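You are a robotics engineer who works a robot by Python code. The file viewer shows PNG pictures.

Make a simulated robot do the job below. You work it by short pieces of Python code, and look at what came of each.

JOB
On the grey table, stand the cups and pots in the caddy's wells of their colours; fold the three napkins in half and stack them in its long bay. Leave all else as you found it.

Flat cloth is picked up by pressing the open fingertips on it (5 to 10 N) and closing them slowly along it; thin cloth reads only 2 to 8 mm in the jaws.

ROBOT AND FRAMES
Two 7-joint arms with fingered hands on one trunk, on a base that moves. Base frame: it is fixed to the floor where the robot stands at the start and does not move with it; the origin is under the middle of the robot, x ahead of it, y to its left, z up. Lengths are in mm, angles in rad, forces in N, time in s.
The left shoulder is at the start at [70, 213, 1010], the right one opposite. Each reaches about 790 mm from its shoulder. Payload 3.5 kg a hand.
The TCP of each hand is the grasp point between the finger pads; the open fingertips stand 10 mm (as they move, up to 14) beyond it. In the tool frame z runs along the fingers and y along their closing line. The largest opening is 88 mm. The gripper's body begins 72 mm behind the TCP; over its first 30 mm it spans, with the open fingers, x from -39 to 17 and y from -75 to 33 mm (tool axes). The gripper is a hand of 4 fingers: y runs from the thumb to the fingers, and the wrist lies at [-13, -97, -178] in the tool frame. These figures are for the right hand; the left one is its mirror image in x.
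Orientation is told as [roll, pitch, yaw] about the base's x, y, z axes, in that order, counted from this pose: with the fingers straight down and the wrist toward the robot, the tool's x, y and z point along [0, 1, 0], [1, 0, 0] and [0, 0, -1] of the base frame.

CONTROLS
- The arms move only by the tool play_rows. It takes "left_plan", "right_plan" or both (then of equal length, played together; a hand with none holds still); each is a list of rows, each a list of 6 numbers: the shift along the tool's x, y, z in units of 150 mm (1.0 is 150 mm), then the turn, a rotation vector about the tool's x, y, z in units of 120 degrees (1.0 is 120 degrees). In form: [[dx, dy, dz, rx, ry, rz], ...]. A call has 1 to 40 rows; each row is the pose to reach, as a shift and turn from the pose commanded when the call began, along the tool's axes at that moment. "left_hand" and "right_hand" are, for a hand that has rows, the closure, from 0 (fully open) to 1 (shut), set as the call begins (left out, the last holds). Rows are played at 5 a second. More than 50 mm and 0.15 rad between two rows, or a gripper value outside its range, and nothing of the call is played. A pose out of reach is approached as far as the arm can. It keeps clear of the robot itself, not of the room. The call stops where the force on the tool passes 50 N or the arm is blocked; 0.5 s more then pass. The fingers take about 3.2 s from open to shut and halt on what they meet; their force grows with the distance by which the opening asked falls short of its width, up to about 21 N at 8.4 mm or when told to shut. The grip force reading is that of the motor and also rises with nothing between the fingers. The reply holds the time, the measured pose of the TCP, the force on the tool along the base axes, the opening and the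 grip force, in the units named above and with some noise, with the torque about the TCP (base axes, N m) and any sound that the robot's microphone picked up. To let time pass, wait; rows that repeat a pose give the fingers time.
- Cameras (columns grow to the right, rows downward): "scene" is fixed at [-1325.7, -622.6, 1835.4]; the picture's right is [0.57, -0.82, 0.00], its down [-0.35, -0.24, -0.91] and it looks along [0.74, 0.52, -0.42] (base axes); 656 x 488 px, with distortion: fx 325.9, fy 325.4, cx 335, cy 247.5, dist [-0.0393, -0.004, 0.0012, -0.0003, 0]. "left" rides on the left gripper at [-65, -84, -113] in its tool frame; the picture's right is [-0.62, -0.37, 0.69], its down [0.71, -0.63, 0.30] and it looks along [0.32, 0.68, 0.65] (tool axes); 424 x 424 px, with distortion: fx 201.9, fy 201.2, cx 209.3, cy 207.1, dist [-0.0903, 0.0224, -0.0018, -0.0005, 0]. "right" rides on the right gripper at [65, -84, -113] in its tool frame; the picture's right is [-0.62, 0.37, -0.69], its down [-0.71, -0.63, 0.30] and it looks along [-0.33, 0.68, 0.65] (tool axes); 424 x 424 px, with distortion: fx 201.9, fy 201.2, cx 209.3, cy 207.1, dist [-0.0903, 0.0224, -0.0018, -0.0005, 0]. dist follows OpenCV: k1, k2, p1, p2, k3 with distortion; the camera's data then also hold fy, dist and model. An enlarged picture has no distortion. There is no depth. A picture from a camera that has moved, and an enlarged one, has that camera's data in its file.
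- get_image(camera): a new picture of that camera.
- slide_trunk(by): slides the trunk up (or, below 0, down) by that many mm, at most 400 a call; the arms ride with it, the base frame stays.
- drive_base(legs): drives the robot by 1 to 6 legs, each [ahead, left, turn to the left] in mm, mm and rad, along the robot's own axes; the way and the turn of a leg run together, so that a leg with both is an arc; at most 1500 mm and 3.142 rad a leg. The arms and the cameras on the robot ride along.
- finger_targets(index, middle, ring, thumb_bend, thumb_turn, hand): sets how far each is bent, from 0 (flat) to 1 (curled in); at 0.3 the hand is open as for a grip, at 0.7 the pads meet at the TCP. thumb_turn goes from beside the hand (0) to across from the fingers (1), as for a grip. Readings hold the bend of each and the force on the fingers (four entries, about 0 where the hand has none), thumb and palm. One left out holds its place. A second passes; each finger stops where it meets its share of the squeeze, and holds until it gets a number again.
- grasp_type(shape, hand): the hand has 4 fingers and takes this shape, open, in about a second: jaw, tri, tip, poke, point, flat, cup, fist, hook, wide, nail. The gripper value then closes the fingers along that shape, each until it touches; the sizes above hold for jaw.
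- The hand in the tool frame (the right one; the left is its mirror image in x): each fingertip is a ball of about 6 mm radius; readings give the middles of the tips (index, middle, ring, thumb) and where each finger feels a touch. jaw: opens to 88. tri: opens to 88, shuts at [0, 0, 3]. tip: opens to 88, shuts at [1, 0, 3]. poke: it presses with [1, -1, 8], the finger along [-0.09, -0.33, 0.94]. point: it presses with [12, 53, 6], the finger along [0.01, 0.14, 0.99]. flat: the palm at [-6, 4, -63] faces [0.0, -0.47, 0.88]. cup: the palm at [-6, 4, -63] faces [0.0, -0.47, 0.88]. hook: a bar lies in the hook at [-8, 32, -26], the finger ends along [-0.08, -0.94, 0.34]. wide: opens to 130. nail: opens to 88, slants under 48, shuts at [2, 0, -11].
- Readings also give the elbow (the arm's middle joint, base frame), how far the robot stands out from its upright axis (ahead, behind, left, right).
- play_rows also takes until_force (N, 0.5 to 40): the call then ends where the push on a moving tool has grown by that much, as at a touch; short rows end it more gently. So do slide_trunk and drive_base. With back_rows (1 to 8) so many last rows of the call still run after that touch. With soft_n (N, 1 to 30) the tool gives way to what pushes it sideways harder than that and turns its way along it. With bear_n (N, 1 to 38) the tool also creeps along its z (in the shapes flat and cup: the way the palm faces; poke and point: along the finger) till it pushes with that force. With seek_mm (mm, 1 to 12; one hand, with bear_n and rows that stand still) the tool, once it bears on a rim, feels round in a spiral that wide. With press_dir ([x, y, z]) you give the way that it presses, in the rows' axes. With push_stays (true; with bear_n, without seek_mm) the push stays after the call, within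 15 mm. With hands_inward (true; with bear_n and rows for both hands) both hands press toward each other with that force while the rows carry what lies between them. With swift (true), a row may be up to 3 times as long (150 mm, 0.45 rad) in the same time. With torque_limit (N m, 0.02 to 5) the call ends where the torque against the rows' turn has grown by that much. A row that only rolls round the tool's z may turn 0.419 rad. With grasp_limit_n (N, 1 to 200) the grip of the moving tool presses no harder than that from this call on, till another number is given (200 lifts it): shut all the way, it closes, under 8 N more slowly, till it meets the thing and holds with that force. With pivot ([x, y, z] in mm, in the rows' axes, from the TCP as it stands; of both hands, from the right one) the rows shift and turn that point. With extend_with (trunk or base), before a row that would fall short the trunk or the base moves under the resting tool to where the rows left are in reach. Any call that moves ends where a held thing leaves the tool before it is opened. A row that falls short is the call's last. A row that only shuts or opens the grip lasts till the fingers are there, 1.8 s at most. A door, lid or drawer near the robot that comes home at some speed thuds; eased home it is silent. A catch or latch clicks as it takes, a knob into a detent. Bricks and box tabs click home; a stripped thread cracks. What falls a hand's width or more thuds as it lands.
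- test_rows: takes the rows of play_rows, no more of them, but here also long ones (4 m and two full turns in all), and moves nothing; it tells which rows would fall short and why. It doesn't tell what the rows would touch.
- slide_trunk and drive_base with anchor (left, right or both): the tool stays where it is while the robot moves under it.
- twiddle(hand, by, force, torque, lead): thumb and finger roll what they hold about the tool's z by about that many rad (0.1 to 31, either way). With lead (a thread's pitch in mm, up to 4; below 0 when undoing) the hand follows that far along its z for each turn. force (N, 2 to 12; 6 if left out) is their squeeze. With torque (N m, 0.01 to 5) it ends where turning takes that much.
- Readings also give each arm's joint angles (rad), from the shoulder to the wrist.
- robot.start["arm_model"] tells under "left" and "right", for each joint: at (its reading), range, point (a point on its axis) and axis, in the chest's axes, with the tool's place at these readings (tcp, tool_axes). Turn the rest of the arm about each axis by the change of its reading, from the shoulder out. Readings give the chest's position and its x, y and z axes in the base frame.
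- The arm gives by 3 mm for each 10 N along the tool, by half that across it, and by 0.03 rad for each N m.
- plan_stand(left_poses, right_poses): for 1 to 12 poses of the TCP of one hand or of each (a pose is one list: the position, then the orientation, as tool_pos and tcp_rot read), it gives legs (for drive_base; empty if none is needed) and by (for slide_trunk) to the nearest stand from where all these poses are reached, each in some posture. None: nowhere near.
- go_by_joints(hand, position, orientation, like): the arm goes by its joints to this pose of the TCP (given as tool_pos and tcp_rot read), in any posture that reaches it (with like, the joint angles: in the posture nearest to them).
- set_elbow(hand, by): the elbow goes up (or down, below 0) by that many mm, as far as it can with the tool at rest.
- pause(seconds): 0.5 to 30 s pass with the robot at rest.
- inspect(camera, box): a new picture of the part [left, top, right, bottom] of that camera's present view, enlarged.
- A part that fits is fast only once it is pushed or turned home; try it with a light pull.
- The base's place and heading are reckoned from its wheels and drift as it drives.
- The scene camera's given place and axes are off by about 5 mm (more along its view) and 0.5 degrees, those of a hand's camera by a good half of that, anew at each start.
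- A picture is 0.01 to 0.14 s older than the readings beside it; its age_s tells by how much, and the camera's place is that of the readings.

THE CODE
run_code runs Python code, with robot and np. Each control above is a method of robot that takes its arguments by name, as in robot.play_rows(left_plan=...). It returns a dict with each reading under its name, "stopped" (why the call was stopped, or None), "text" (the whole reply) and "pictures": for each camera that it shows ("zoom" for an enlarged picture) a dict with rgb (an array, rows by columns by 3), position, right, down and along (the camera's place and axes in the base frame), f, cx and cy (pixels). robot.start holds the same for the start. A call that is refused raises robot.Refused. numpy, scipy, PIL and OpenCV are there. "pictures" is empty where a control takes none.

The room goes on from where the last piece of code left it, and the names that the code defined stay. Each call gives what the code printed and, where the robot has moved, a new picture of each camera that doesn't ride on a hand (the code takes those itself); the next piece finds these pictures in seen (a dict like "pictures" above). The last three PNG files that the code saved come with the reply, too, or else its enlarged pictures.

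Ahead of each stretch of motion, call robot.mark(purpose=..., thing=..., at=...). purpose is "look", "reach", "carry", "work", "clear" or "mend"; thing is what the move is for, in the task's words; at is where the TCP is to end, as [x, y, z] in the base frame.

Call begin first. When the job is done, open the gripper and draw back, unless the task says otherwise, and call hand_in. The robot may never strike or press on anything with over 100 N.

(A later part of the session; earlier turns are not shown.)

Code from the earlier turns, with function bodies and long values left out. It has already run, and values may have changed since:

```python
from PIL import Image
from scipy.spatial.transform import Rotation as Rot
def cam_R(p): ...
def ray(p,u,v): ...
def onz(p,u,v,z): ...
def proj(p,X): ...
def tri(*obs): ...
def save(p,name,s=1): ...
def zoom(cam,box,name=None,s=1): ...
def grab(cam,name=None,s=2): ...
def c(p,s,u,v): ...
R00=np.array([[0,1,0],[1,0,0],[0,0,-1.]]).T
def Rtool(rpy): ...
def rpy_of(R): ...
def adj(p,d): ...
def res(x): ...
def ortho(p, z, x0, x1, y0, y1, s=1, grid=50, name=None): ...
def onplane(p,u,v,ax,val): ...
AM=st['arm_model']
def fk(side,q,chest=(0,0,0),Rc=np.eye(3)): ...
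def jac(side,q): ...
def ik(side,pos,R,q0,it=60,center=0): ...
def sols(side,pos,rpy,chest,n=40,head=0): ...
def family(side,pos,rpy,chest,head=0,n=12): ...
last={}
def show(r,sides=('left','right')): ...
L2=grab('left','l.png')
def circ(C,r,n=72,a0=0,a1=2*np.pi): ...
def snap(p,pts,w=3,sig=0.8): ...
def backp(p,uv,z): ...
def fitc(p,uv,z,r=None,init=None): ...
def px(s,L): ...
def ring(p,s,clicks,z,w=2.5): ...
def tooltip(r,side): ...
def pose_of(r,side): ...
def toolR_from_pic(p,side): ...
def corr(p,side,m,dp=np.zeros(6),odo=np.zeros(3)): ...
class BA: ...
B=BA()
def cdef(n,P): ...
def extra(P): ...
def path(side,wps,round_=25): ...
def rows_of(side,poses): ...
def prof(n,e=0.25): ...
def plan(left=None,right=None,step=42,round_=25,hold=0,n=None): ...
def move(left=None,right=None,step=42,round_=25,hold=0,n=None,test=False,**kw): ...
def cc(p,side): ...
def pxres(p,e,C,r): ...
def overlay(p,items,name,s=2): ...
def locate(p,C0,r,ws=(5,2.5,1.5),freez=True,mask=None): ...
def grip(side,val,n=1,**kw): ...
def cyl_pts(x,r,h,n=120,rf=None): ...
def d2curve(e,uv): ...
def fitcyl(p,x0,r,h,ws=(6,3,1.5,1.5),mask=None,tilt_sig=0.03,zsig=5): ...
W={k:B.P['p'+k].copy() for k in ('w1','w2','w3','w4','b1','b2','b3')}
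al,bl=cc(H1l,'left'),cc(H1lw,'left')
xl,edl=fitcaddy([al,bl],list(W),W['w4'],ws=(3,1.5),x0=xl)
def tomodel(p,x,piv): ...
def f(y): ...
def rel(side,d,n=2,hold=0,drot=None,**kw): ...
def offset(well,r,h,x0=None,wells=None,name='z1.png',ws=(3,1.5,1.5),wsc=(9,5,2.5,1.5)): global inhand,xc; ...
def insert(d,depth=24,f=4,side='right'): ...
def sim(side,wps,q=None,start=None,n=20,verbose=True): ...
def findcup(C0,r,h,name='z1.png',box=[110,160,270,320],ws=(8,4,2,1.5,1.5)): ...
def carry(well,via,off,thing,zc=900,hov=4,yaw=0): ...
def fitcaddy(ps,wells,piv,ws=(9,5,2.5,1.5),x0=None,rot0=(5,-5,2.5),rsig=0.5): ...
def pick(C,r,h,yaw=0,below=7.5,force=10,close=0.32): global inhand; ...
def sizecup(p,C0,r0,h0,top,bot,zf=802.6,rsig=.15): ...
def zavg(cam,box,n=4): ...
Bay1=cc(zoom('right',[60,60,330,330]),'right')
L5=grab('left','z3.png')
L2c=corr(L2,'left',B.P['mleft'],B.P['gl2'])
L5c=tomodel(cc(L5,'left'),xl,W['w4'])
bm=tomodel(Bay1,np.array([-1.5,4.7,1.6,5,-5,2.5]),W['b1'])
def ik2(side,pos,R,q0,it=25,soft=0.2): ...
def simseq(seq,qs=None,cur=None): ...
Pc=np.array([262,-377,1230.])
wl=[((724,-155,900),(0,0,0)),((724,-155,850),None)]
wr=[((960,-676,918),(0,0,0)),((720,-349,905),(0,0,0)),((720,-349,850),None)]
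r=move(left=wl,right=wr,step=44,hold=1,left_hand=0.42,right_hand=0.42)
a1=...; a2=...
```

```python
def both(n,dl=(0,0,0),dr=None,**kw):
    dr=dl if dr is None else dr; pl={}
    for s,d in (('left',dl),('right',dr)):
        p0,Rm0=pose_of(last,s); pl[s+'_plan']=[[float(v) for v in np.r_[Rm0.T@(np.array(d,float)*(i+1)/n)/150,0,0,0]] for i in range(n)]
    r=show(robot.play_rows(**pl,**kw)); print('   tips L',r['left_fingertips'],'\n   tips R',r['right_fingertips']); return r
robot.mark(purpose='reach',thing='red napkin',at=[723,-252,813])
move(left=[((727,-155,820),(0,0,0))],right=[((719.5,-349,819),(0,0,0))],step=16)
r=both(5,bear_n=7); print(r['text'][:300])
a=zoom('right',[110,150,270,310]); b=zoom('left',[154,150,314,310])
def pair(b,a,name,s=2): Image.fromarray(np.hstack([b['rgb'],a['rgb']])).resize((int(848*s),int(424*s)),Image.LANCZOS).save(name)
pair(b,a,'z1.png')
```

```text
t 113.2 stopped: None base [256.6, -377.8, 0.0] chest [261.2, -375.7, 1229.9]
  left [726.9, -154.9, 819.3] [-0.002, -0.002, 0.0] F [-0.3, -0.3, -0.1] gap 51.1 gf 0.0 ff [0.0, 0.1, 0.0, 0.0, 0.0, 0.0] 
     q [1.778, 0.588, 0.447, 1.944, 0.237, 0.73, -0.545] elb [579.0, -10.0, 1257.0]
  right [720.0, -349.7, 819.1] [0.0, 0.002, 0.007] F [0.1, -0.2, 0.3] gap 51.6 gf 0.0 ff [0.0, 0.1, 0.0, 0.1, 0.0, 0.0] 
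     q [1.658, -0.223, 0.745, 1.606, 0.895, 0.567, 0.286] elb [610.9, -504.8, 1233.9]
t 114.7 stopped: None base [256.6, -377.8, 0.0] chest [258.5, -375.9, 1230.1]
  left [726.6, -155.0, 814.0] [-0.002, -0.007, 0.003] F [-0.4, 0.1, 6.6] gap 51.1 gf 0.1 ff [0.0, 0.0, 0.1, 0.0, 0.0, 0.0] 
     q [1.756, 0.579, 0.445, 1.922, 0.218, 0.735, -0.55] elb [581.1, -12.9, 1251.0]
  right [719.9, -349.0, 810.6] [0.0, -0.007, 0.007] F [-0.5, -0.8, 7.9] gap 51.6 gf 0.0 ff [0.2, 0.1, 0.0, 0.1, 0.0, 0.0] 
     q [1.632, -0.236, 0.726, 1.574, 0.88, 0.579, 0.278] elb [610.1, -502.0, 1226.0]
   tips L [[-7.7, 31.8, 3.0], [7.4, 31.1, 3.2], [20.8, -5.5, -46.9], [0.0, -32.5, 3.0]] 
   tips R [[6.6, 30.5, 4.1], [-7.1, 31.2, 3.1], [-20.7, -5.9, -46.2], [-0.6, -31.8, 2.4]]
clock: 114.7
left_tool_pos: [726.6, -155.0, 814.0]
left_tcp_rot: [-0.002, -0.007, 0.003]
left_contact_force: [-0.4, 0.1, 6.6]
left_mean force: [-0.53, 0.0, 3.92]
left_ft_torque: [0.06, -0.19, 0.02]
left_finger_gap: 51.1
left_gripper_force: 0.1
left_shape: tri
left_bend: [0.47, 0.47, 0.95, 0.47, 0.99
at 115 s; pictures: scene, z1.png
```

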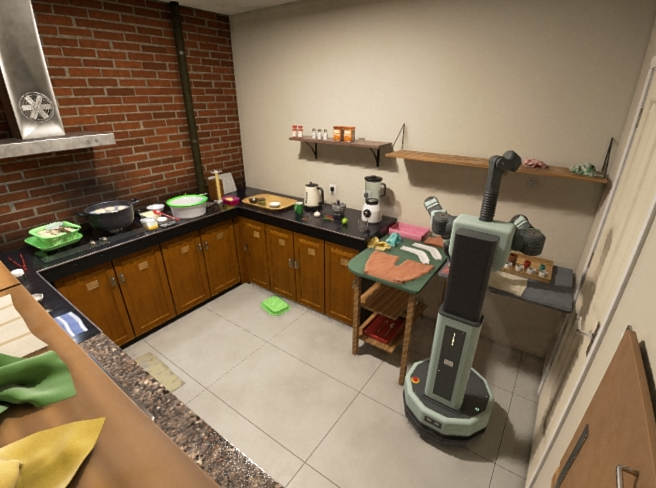

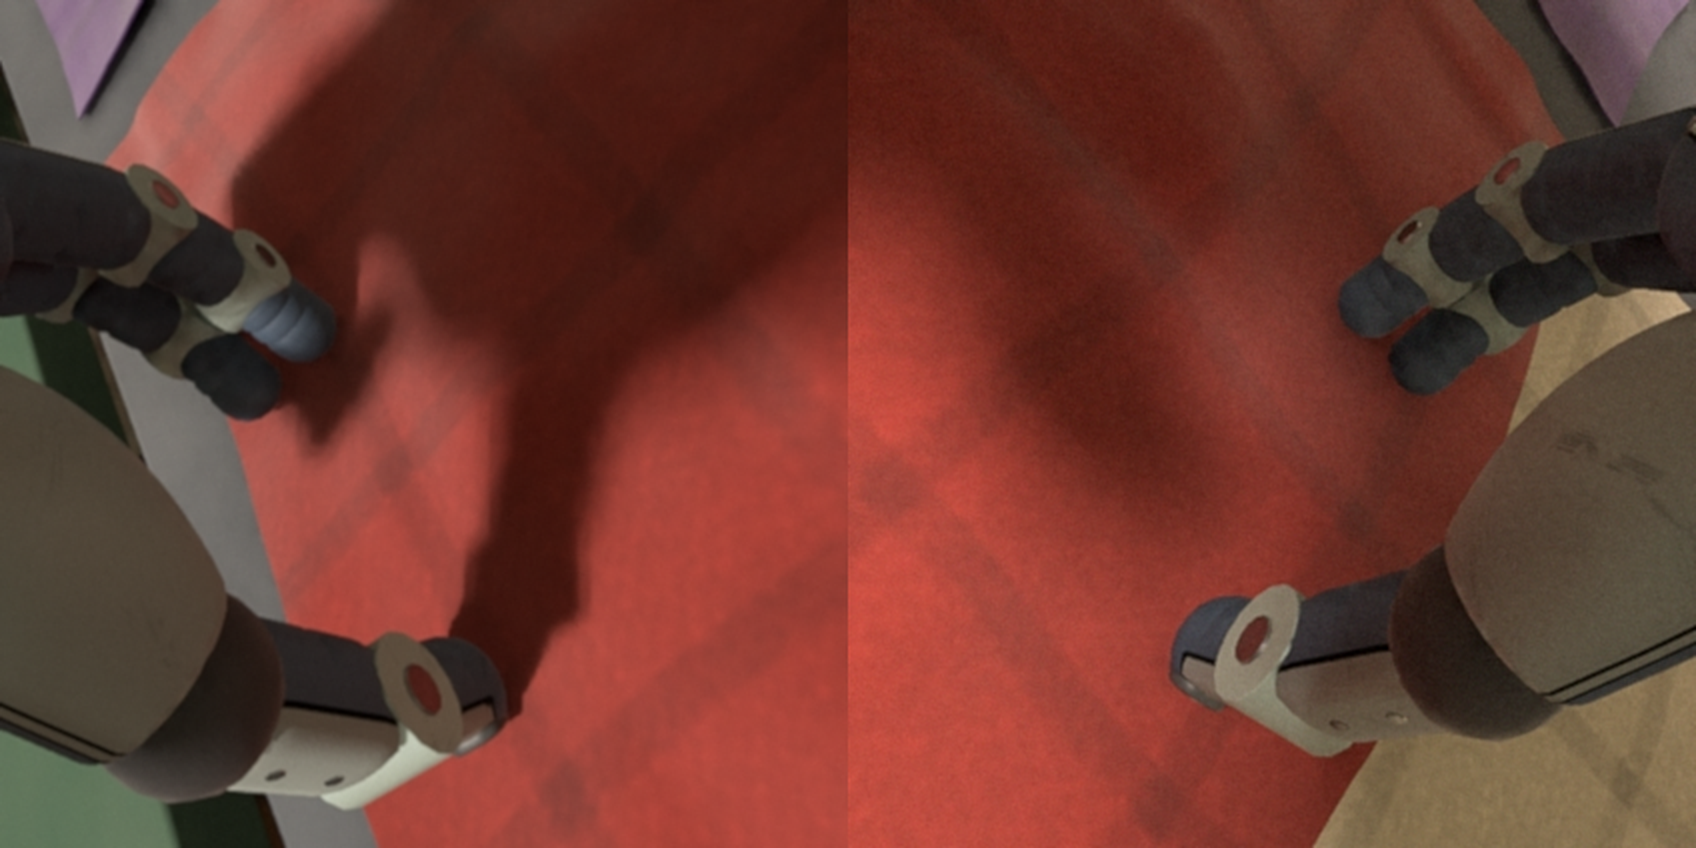

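```python
print(r['text'][300:1800])
```

```text
]
left_finger forces: [0.0, 0.0, 0.1, 0.0, 0.0, 0.0]
left_fingertips: [[-7.7, 31.8, 3.0], [7.4, 31.1, 3.2], [20.8, -5.5, -46.9], [0.0, -32.5, 3.0]]
left_joint angles: [1.756, 0.579, 0.445, 1.922, 0.218, 0.735, -0.55]
left_elbow: [581.1, -12.9, 1251.0]
right_tool_pos: [719.9, -349.0, 810.6]
right_tcp_rot: [0.0, -0.007, 0.007]
right_contact_force: [-0.5, -0.8, 7.9]
right_mean force: [0.06, -0.3, 2.78]
right_ft_torque: [-0.05, -0.11, -0.03]
right_finger_gap: 51.6
right_gripper_force: 0.0
right_shape: tri
right_bend: [0.47, 0.48, 0.95, 0.46, 1.0]
right_finger forces: [0.2, 0.1, 0.0, 0.1, 0.0, 0.0]
right_fingertips: [[6.6, 30.5, 4.1], [-7.1, 31.2, 3.1], [-20.7, -5.9, -46.2], [-0.6, -31.8, 2.4]]
right_joint angles: [1.632, -0.236, 0.726, 1.574, 0.88, 0.579, 0.278]
right_elbow: [610.1, -502.0, 1226.0]
left joints allow a turn about the tool's z of: [3.84, -4.014]
right joints allow a turn about the tool's z of: [0.698, -2.793]
trunk travel left (down, up): [-793.0, 47.0]
robot x, y, heading: [256.6, -377.8, 0.0]
stands out: [520.0, 260.0, 440.0, 280.0]
chest position: [258.5, -375.9, 1230.1]
chest axes: [[1.0, 0.0013, -0.0015], [-0.0013, 1.0, -0.0007], [0.0015, 0.0007, 1.0]]
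at 115 s; pictures: none, as the robot has not moved
```

```python
def press(n,pitch=(0,0),**kw):
    pl={}
    for s,a in zip(('left','right'),pitch):
        p0,Rm0=pose_of(last,s); pl[s+'_plan']=[[0,0,0]+[float(v) for v in Rm0.T@np.array([0,a*min(1,(i+1)/2),0])/np.radians(120)] for i in range(n)]
    r=show(robot.play_rows(**pl,**kw)); print('   tips L',r['left_fingertips'],'\n   tips R',r['right_fingertips'])
    for s in('left','right'): print('   ',s,'torque',r[s+'_ft_torque'],'load centre x',round(-r[s+'_ft_torque'][1]/max(r[s+'_contact_force'][2],.5)*1000,1),r.get(s+'_touch'))
    return r
robot.mark(purpose='work',thing='red napkin',at=[723,-252,812])
r=press(4,(-0.025,-0.01),bear_n=8)
```

```text
t 116.0 stopped: None base [256.6, -377.8, 0.0] chest [258.9, -376.0, 1229.9]
  left [726.5, -155.1, 814.0] [0.002, -0.019, 0.003] F [-0.1, -0.7, 6.5] gap 50.9 gf 0.2 ff [0.0, 0.1, 0.0, 0.0, 0.0, 0.1] 
     q [1.752, 0.578, 0.442, 1.929, 0.208, 0.756, -0.555] elb [581.1, -13.0, 1250.0]
  right [719.5, -348.6, 810.7] [0.002, -0.016, 0.007] F [-0.5, -0.1, 6.0] gap 49.7 gf 0.0 ff [0.1, 0.1, 0.0, 0.1, 0.1, 0.0] 
     q [1.63, -0.237, 0.724, 1.58, 0.883, 0.592, 0.288] elb [609.9, -501.2, 1225.0]
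   tips L [[-7.7, 31.8, 3.0], [7.4, 31.1, 3.2], [20.8, -5.5, -46.9], [0.1, -32.1, 2.1]] 
   tips R [[6.6, 30.5, 4.1], [-8.4, 30.9, 3.1], [-20.7, -5.9, -46.2], [-0.4, -32.8, 2.2]]
    left torque [0.03, 0.15, 0.03] load centre x -23.1 None
    right torque [-0.07, -0.09, -0.01] load centre x 15.0 None
at 116 s; pictures: scene
```

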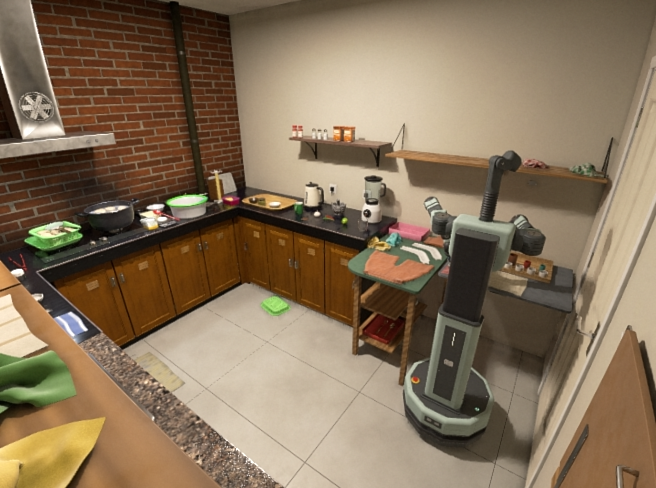

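```python
r=press(11,(0.008,-0.005),bear_n=8,left_hand=1.0,right_hand=1.0,grasp_limit_n=200)
a=zoom('right',[60,100,300,340]); b=zoom('left',[124,100,364,340]); pair(b,a,'z1.png')
Rn=grab('right'); Lnn=grab('left'); pair(Lnn,Rn,'z2.png')
```

```text
t 118.5 stopped: stopped in row 10 (left hand): the held thing left the tool; the commanded pose is now the measured one base [256.6, -377.8, 0.0] chest [259.0, -375.5, 1230.1]
  left [726.5, -154.5, 813.6] [-0.002, -0.019, -0.002] F [1.0, -0.4, 6.6] gap 6.5 gf 0.0 ff [0.0, 0.0, 0.1, 0.0, 0.0, 0.0] 
     q [1.754, 0.579, 0.433, 1.927, 0.192, 0.75, -0.567] elb [580.0, -12.1, 1250.0]
  right [718.8, -348.4, 809.3] [0.004, -0.012, 0.007] F [1.1, -1.1, 6.4] gap 10.3 gf 20.7 ff [0.0, 0.1, 0.1, 0.1, 0.0, 0.0] 
     q [1.627, -0.237, 0.723, 1.578, 0.88, 0.59, 0.284] elb [610.2, -501.1, 1224.0]
   tips L [[-6.1, 5.7, 3.5], [7.3, 5.8, 3.0], [20.6, -5.3, -46.5], [-0.7, -8.7, 2.2]] 
   tips R [[9.1, 3.5, 2.3], [-6.5, 4.9, -0.1], [-20.0, -6.8, -51.9], [2.0, -5.2, -1.7]]
    left torque [0.08, 0.01, 0.02] load centre x -1.5 None
    right torque [0.01, 0.06, 0.0] load centre x -9.4 None
at 119 s; pictures: scene, z1.png, z2.png
```

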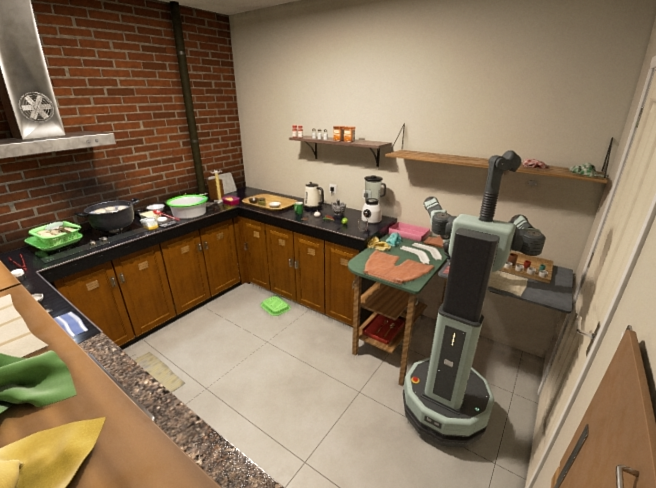

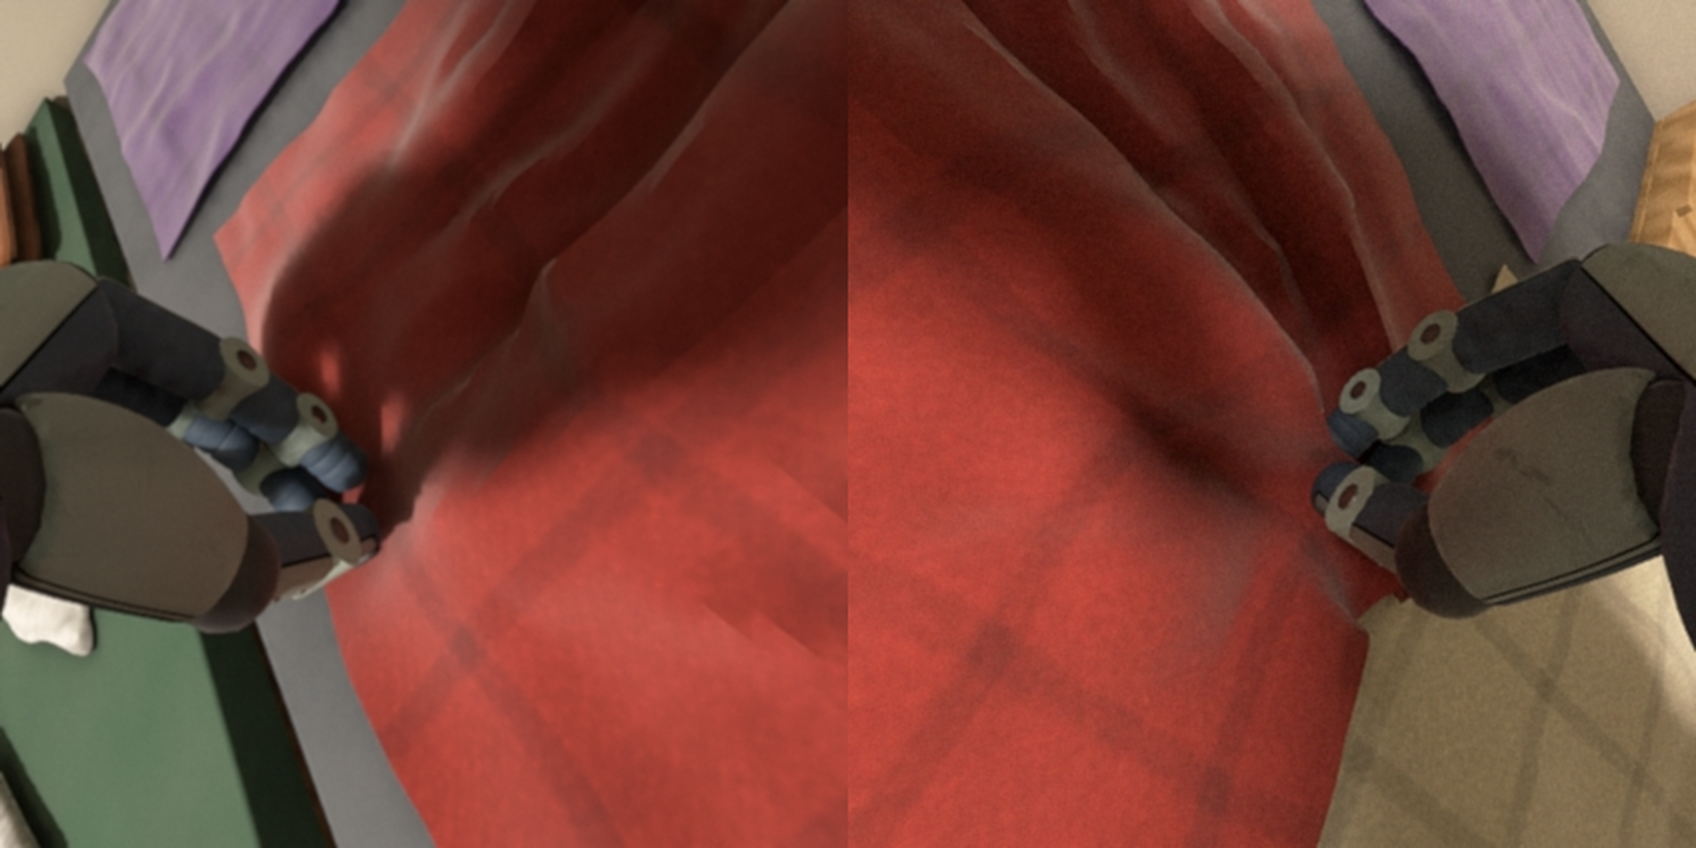

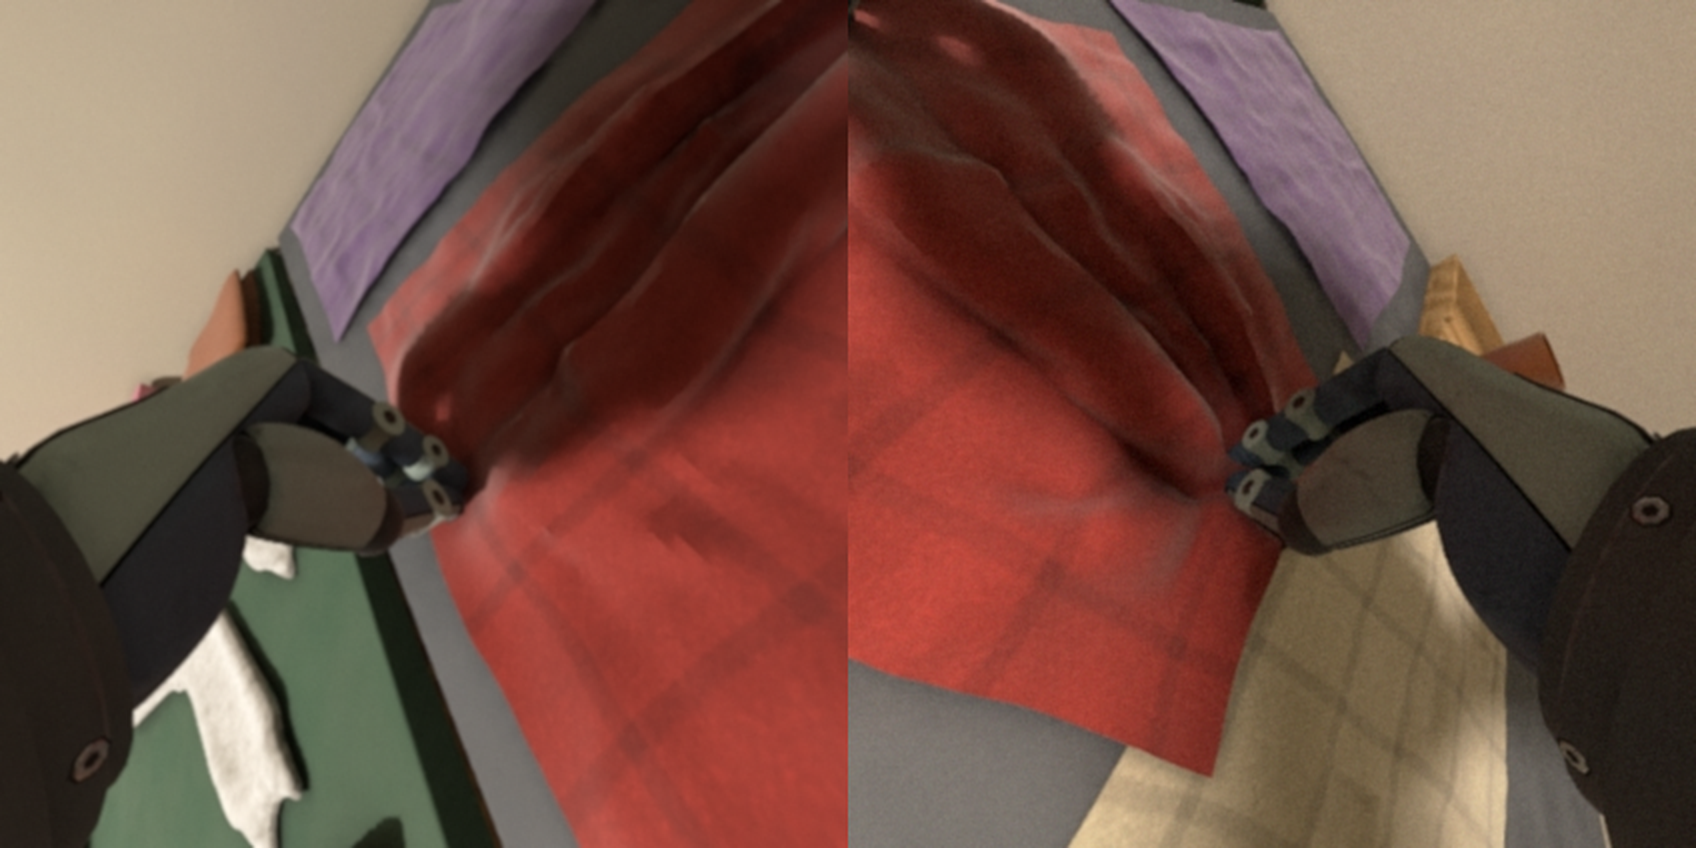

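```python
a=zavg('right',[160,200,240,280],2); b=zavg('left',[184,200,264,280],2)
gam=lambda p,g=.6: dict(p,rgb=((p['rgb']/255.)**g*255).astype(np.uint8))
pair(gam(b),gam(a),'z1.png')
a1=ortho(gam(cc(Rn,'right')),803,570,880,-420,-100,2.5,25); a2=ortho(gam(cc(Lnn,'left')),806,570,880,-420,-100,2.5,25)
Image.fromarray(np.hstack([a2,a1])).save('z2.png')
r=robot.get_image(camera='left'); print(r['text'][:1500])
```

```text
taken
at 119 s; pictures: z1.png, z2.png
```

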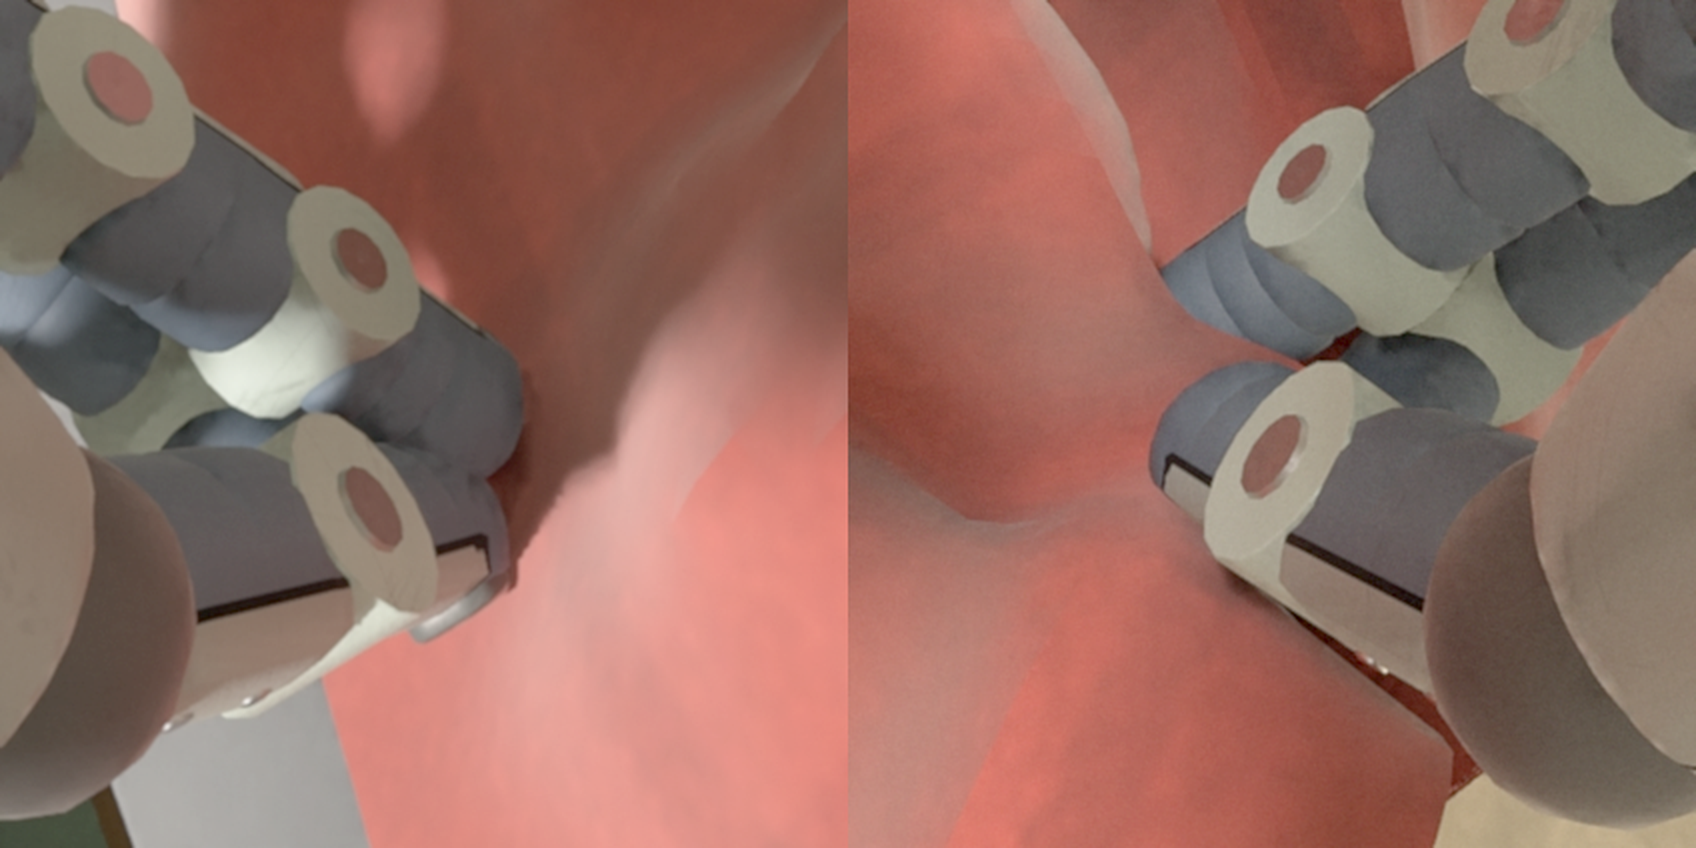

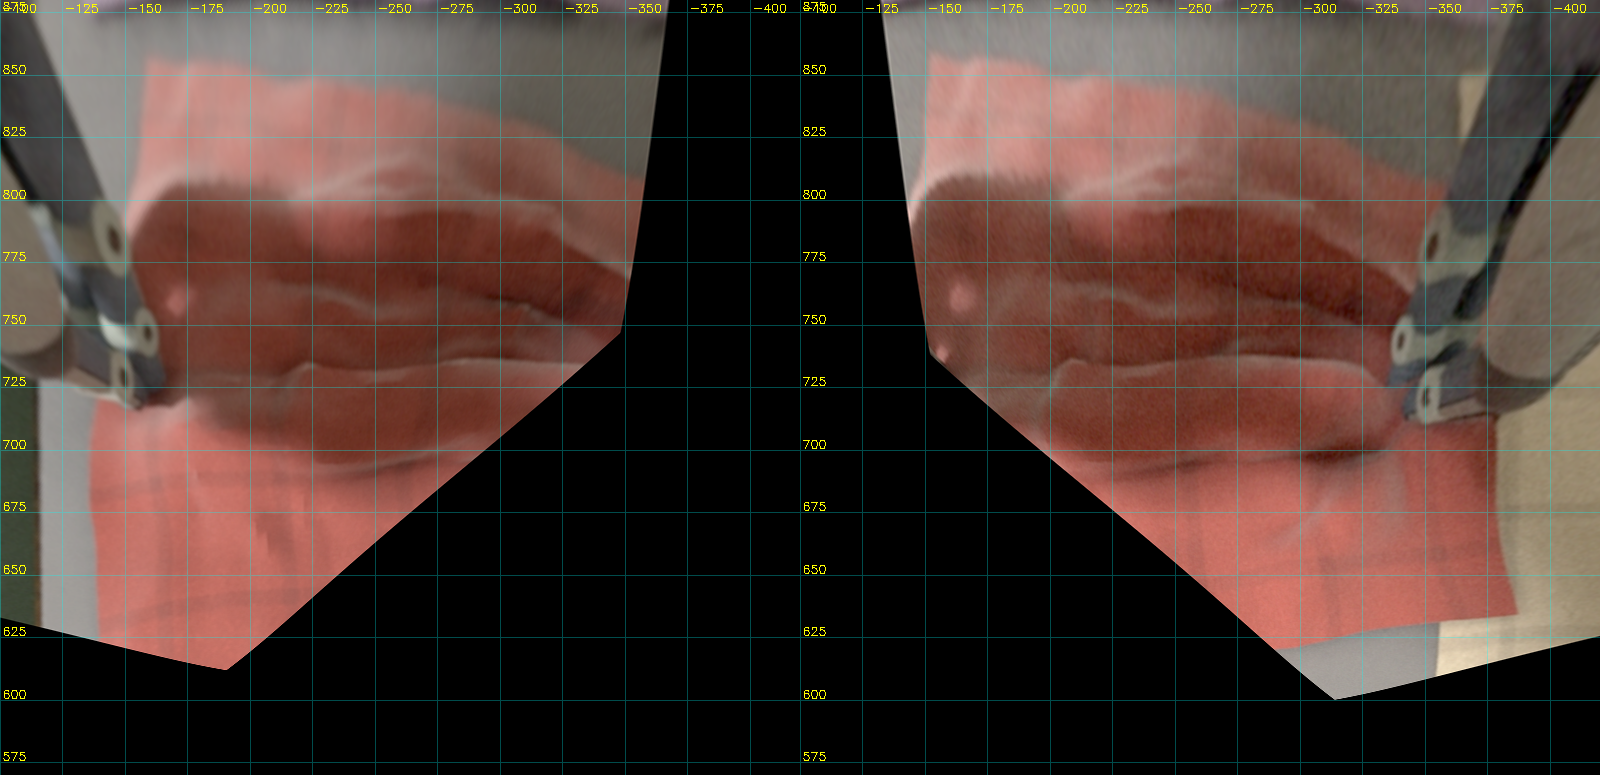

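```python
robot.mark(purpose='mend',thing='red napkin',at=[734,-170,813])
wl=[((727,-156,830),None),((734,-170,830),(0,-0.013,-0.08)),((734,-170,819),None)]
r=move(left=wl,n=9,left_hand=0.42,round_=5)
def press1(side,n,pitch=0,**kw):
    p0,Rm0=pose_of(last,side); rows=[[0,0,0]+[float(v) for v in Rm0.T@np.array([0,pitch*min(1,(i+1)/2),0])/np.radians(120)] for i in range(n)]
    r=show(robot.play_rows(**{side+'_plan':rows},**kw),[side]); s=side
    print('   tips',r[s+'_fingertips'],'torque',r[s+'_ft_torque'],'load centre x',round(-r[s+'_ft_torque'][1]/max(r[s+'_contact_force'][2],.5)*1000,1)); return r
if r:
    r=press1('left',6,bear_n=10)
    Lnn=grab('left'); ortho(gam(cc(Lnn,'left')),806,570,880,-420,-100,2.5,25,'z2.png'); b=zoom('left',[124,100,364,340],'z1.png',2)
```

```text
t 121.3 stopped: None base [256.6, -377.8, 0.0] chest [259.6, -375.1, 1229.8]
  left [732.9, -169.5, 816.1] [0.0, -0.005, -0.077] F [0.1, 0.0, 0.0] gap 51.8 gf 0.0 ff [0.0, 0.0, 0.0, 0.0, 0.0, 0.0] 
     q [1.766, 0.545, 0.438, 1.908, 0.182, 0.693, -0.607] elb [584.9, -21.1, 1255.0]
t 123.0 stopped: None base [256.6, -377.8, 0.0] chest [257.8, -375.6, 1230.1]
  left [734.1, -170.2, 813.6] [0.0, -0.017, -0.073] F [-2.4, 0.4, 11.1] gap 48.5 gf 0.2 ff [0.0, 0.0, 0.0, 0.1, 0.0, 0.0] 
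     q [1.752, 0.538, 0.436, 1.894, 0.162, 0.702, -0.613] elb [586.1, -22.9, 1250.9]
   tips [[-7.0, 30.3, 3.2], [6.7, 29.6, 3.0], [20.6, -5.3, -46.5], [-0.2, -32.4, 2.1]] torque [0.06, -0.06, 0.03] load centre x 5.4
at 123 s; pictures: scene, z2.png, z1.png
```

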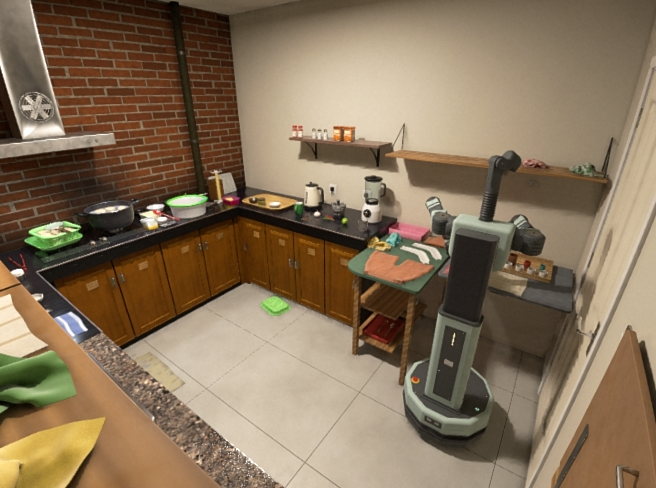

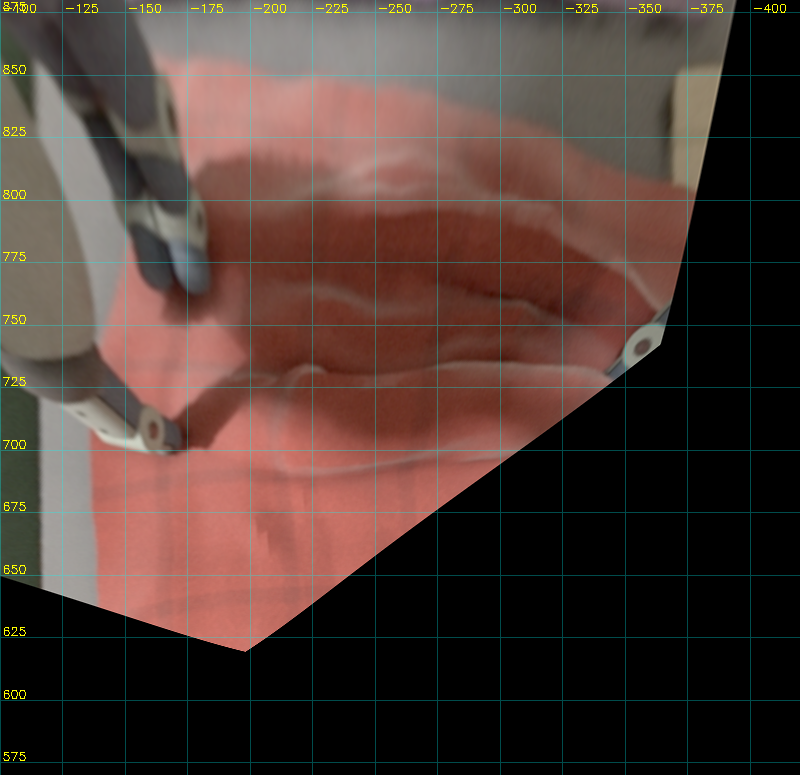

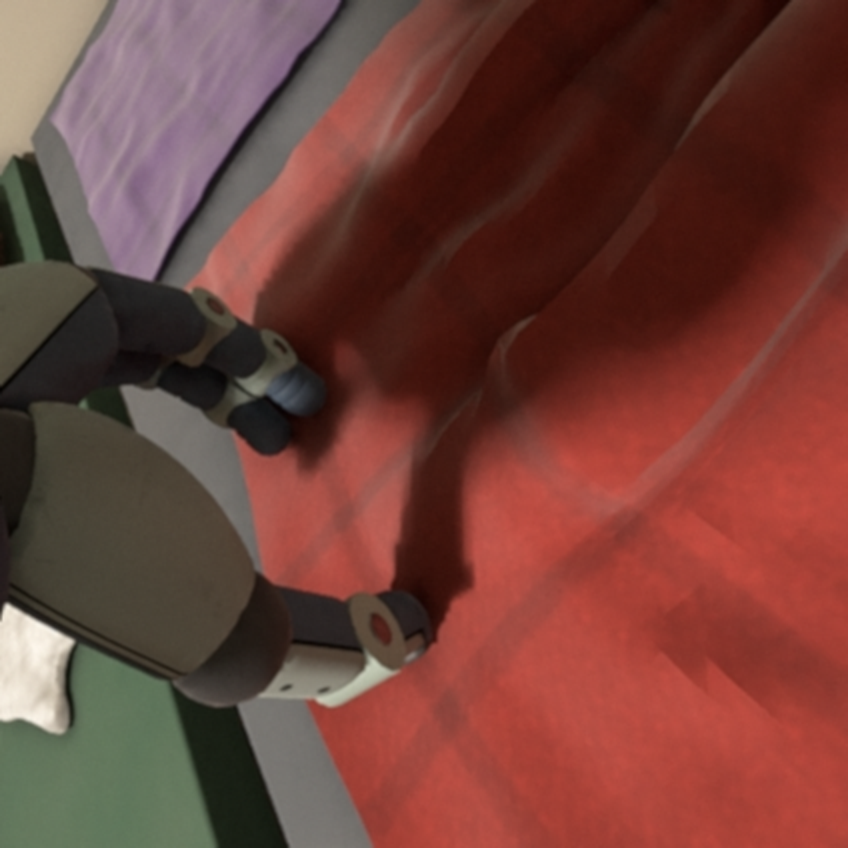

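```python
r=press1('left',5,bear_n=10,left_hand=0.7)
Lnn=grab('left'); ortho(gam(cc(Lnn,'left')),806,570,880,-420,-100,2.5,25,'z2.png'); b=zoom('left',[124,100,364,340],'z1.png',2)
```

```text
t 124.9 stopped: None base [256.7, -377.8, 0.0] chest [258.8, -375.4, 1230.0]
  left [736.9, -170.5, 812.6] [-0.004, -0.021, -0.071] F [3.0, 0.9, 11.7] gap 14.9 gf 1.3 ff [0.1, 0.1, 0.1, 0.0, 0.0, 0.0] 
     q [1.749, 0.538, 0.436, 1.887, 0.155, 0.702, -0.614] elb [586.9, -23.1, 1250.0]
   tips [[-7.2, 10.7, 2.1], [7.1, 10.2, 1.9], [21.0, -5.3, -51.2], [0.2, -9.6, 1.0]] torque [-0.02, -0.12, 0.04] load centre x 10.3
at 125 s; pictures: scene, z2.png, z1.png
```

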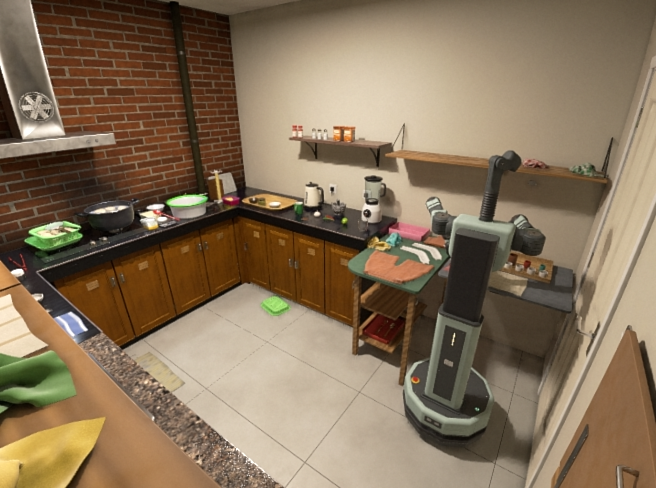

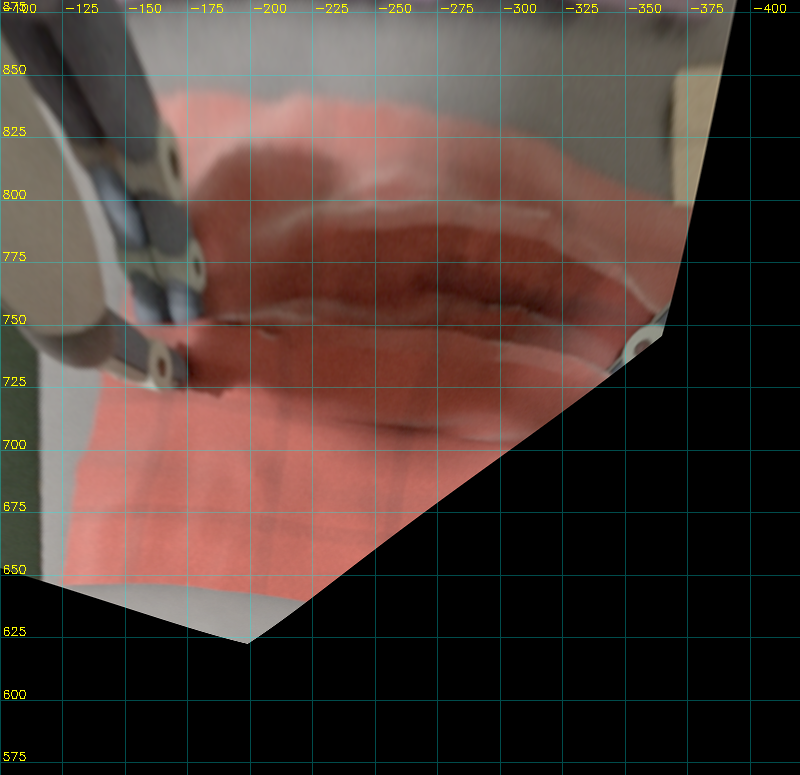

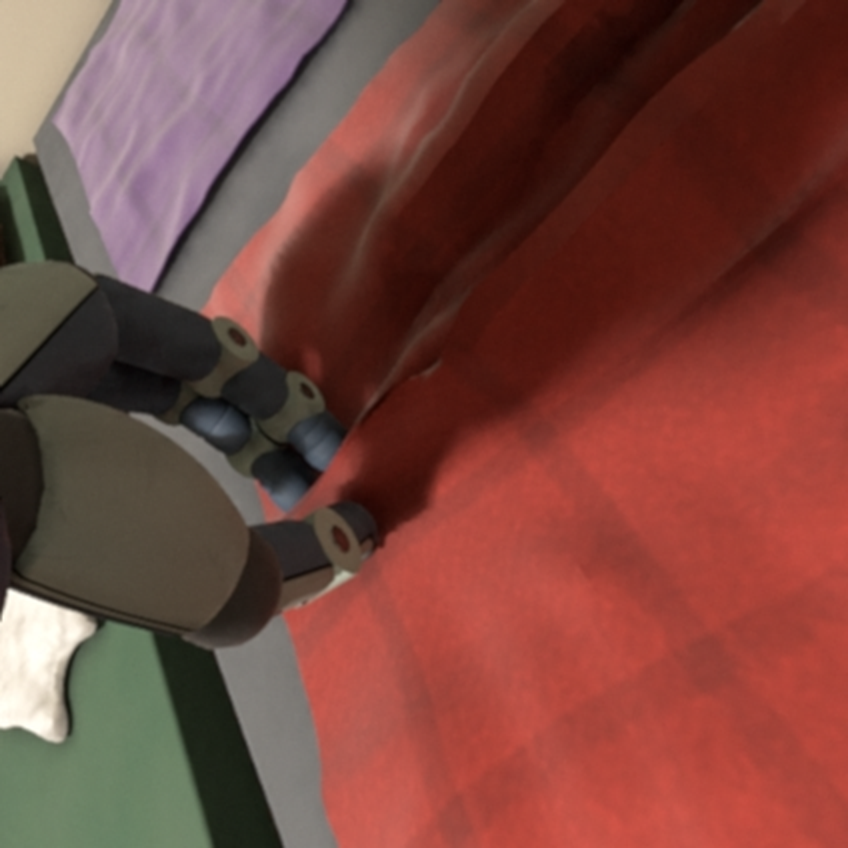

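```python
r=press1('left',5,bear_n=9,left_hand=1.0)
a=zoom('right',[120,160,280,320]); b=zoom('left',[144,160,304,320]); pair(gam(b),gam(a),'z1.png')
print(r['right_gripper_force'],r['right_finger_gap'],r['right_contact_force'],r['right_tool_pos'])
```

```text
t 126.5 stopped: None base [256.6, -377.8, 0.0] chest [259.1, -375.8, 1229.9]
  left [737.8, -171.5, 813.6] [-0.005, -0.021, -0.071] F [3.8, -1.2, 9.4] gap 6.7 gf 20.6 ff [0.1, 0.0, 0.0, 0.1, 0.0, 0.0] 
     q [1.751, 0.536, 0.436, 1.887, 0.155, 0.7, -0.613] elb [587.0, -22.8, 1251.1]
   tips [[-6.0, 9.5, 3.3], [9.4, 4.9, 2.2], [20.3, -4.4, -54.8], [0.1, -3.9, 0.0]] torque [-0.03, -0.19, 0.04] load centre x 20.2
21.2 0.0 [-0.6, 1.8, 8.8] [719.2, -347.0, 811.2]
at 127 s; pictures: scene, z1.png
```

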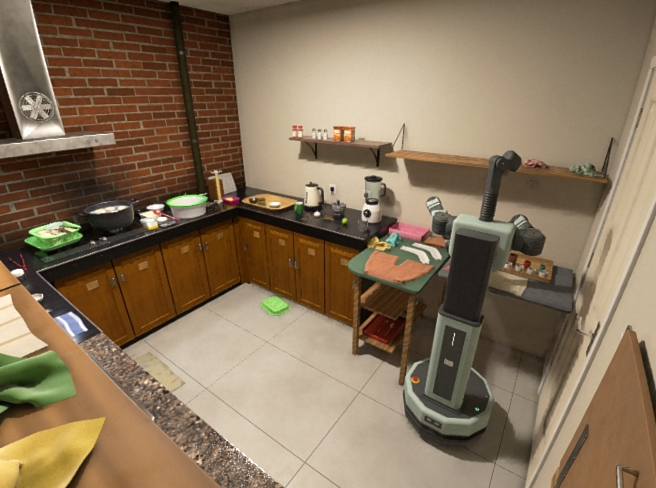

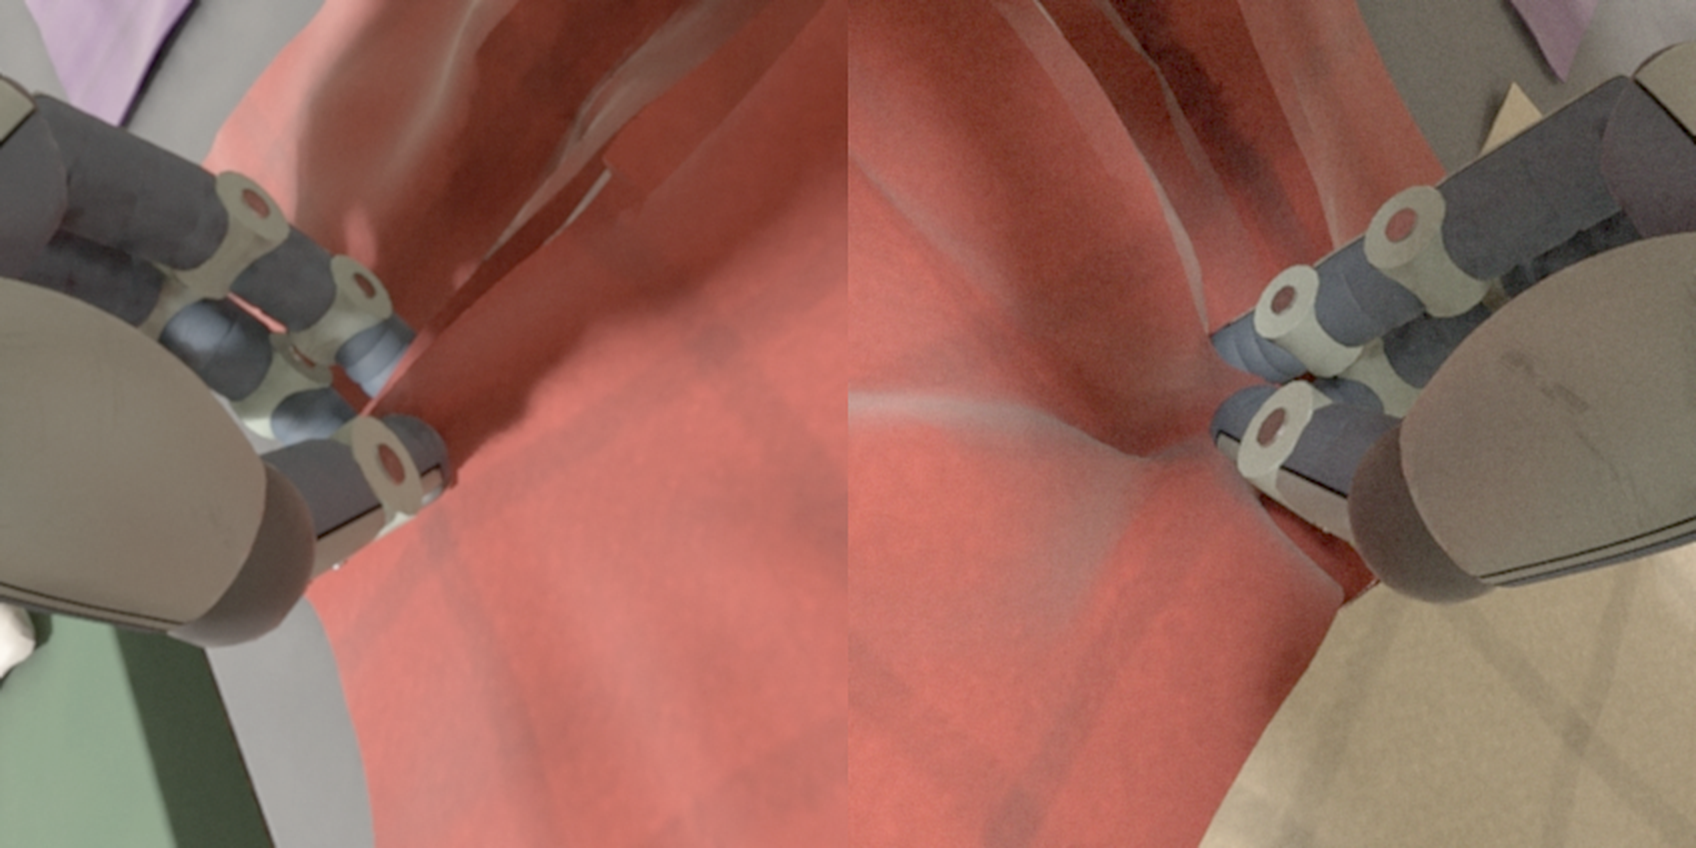

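```python
robot.mark(purpose='work',thing='red napkin: lift its midline to fold it in half',at=[735,-258,950])
r=move(left=[((737,-170,830),None),((735,-167,880),(0,0,0))],right=[((720,-348,828),None),((733,-350,877),(0,0,0))],n=8,round_=8)
Rn=grab('right'); Lnn=grab('left'); pair(gam(Lnn,.8),gam(Rn,.8),'z1.png')
```

```text
t 128.5 stopped: None base [256.6, -377.8, 0.0] chest [261.0, -375.4, 1229.7]
  left [731.9, -166.6, 874.8] [0.005, 0.01, -0.009] F [-0.2, -2.6, -0.4] gap 6.0 gf 20.5 ff [0.1, 0.0, 0.0, 0.0, 0.0, 0.0] 
     q [1.962, 0.56, 0.471, 2.051, 0.421, 0.656, -0.393] elb [574.1, -18.0, 1304.1]
  right [733.4, -350.3, 873.7] [0.0, 0.0, 0.0] F [0.0, 2.4, 0.3] gap 0.0 gf 20.4 ff [0.0, 0.1, 0.0, 0.0, 0.0, 0.2] 
     q [1.806, -0.182, 0.82, 1.689, 0.946, 0.478, 0.304] elb [610.0, -514.9, 1277.9]
at 129 s; pictures: scene, z1.png
```

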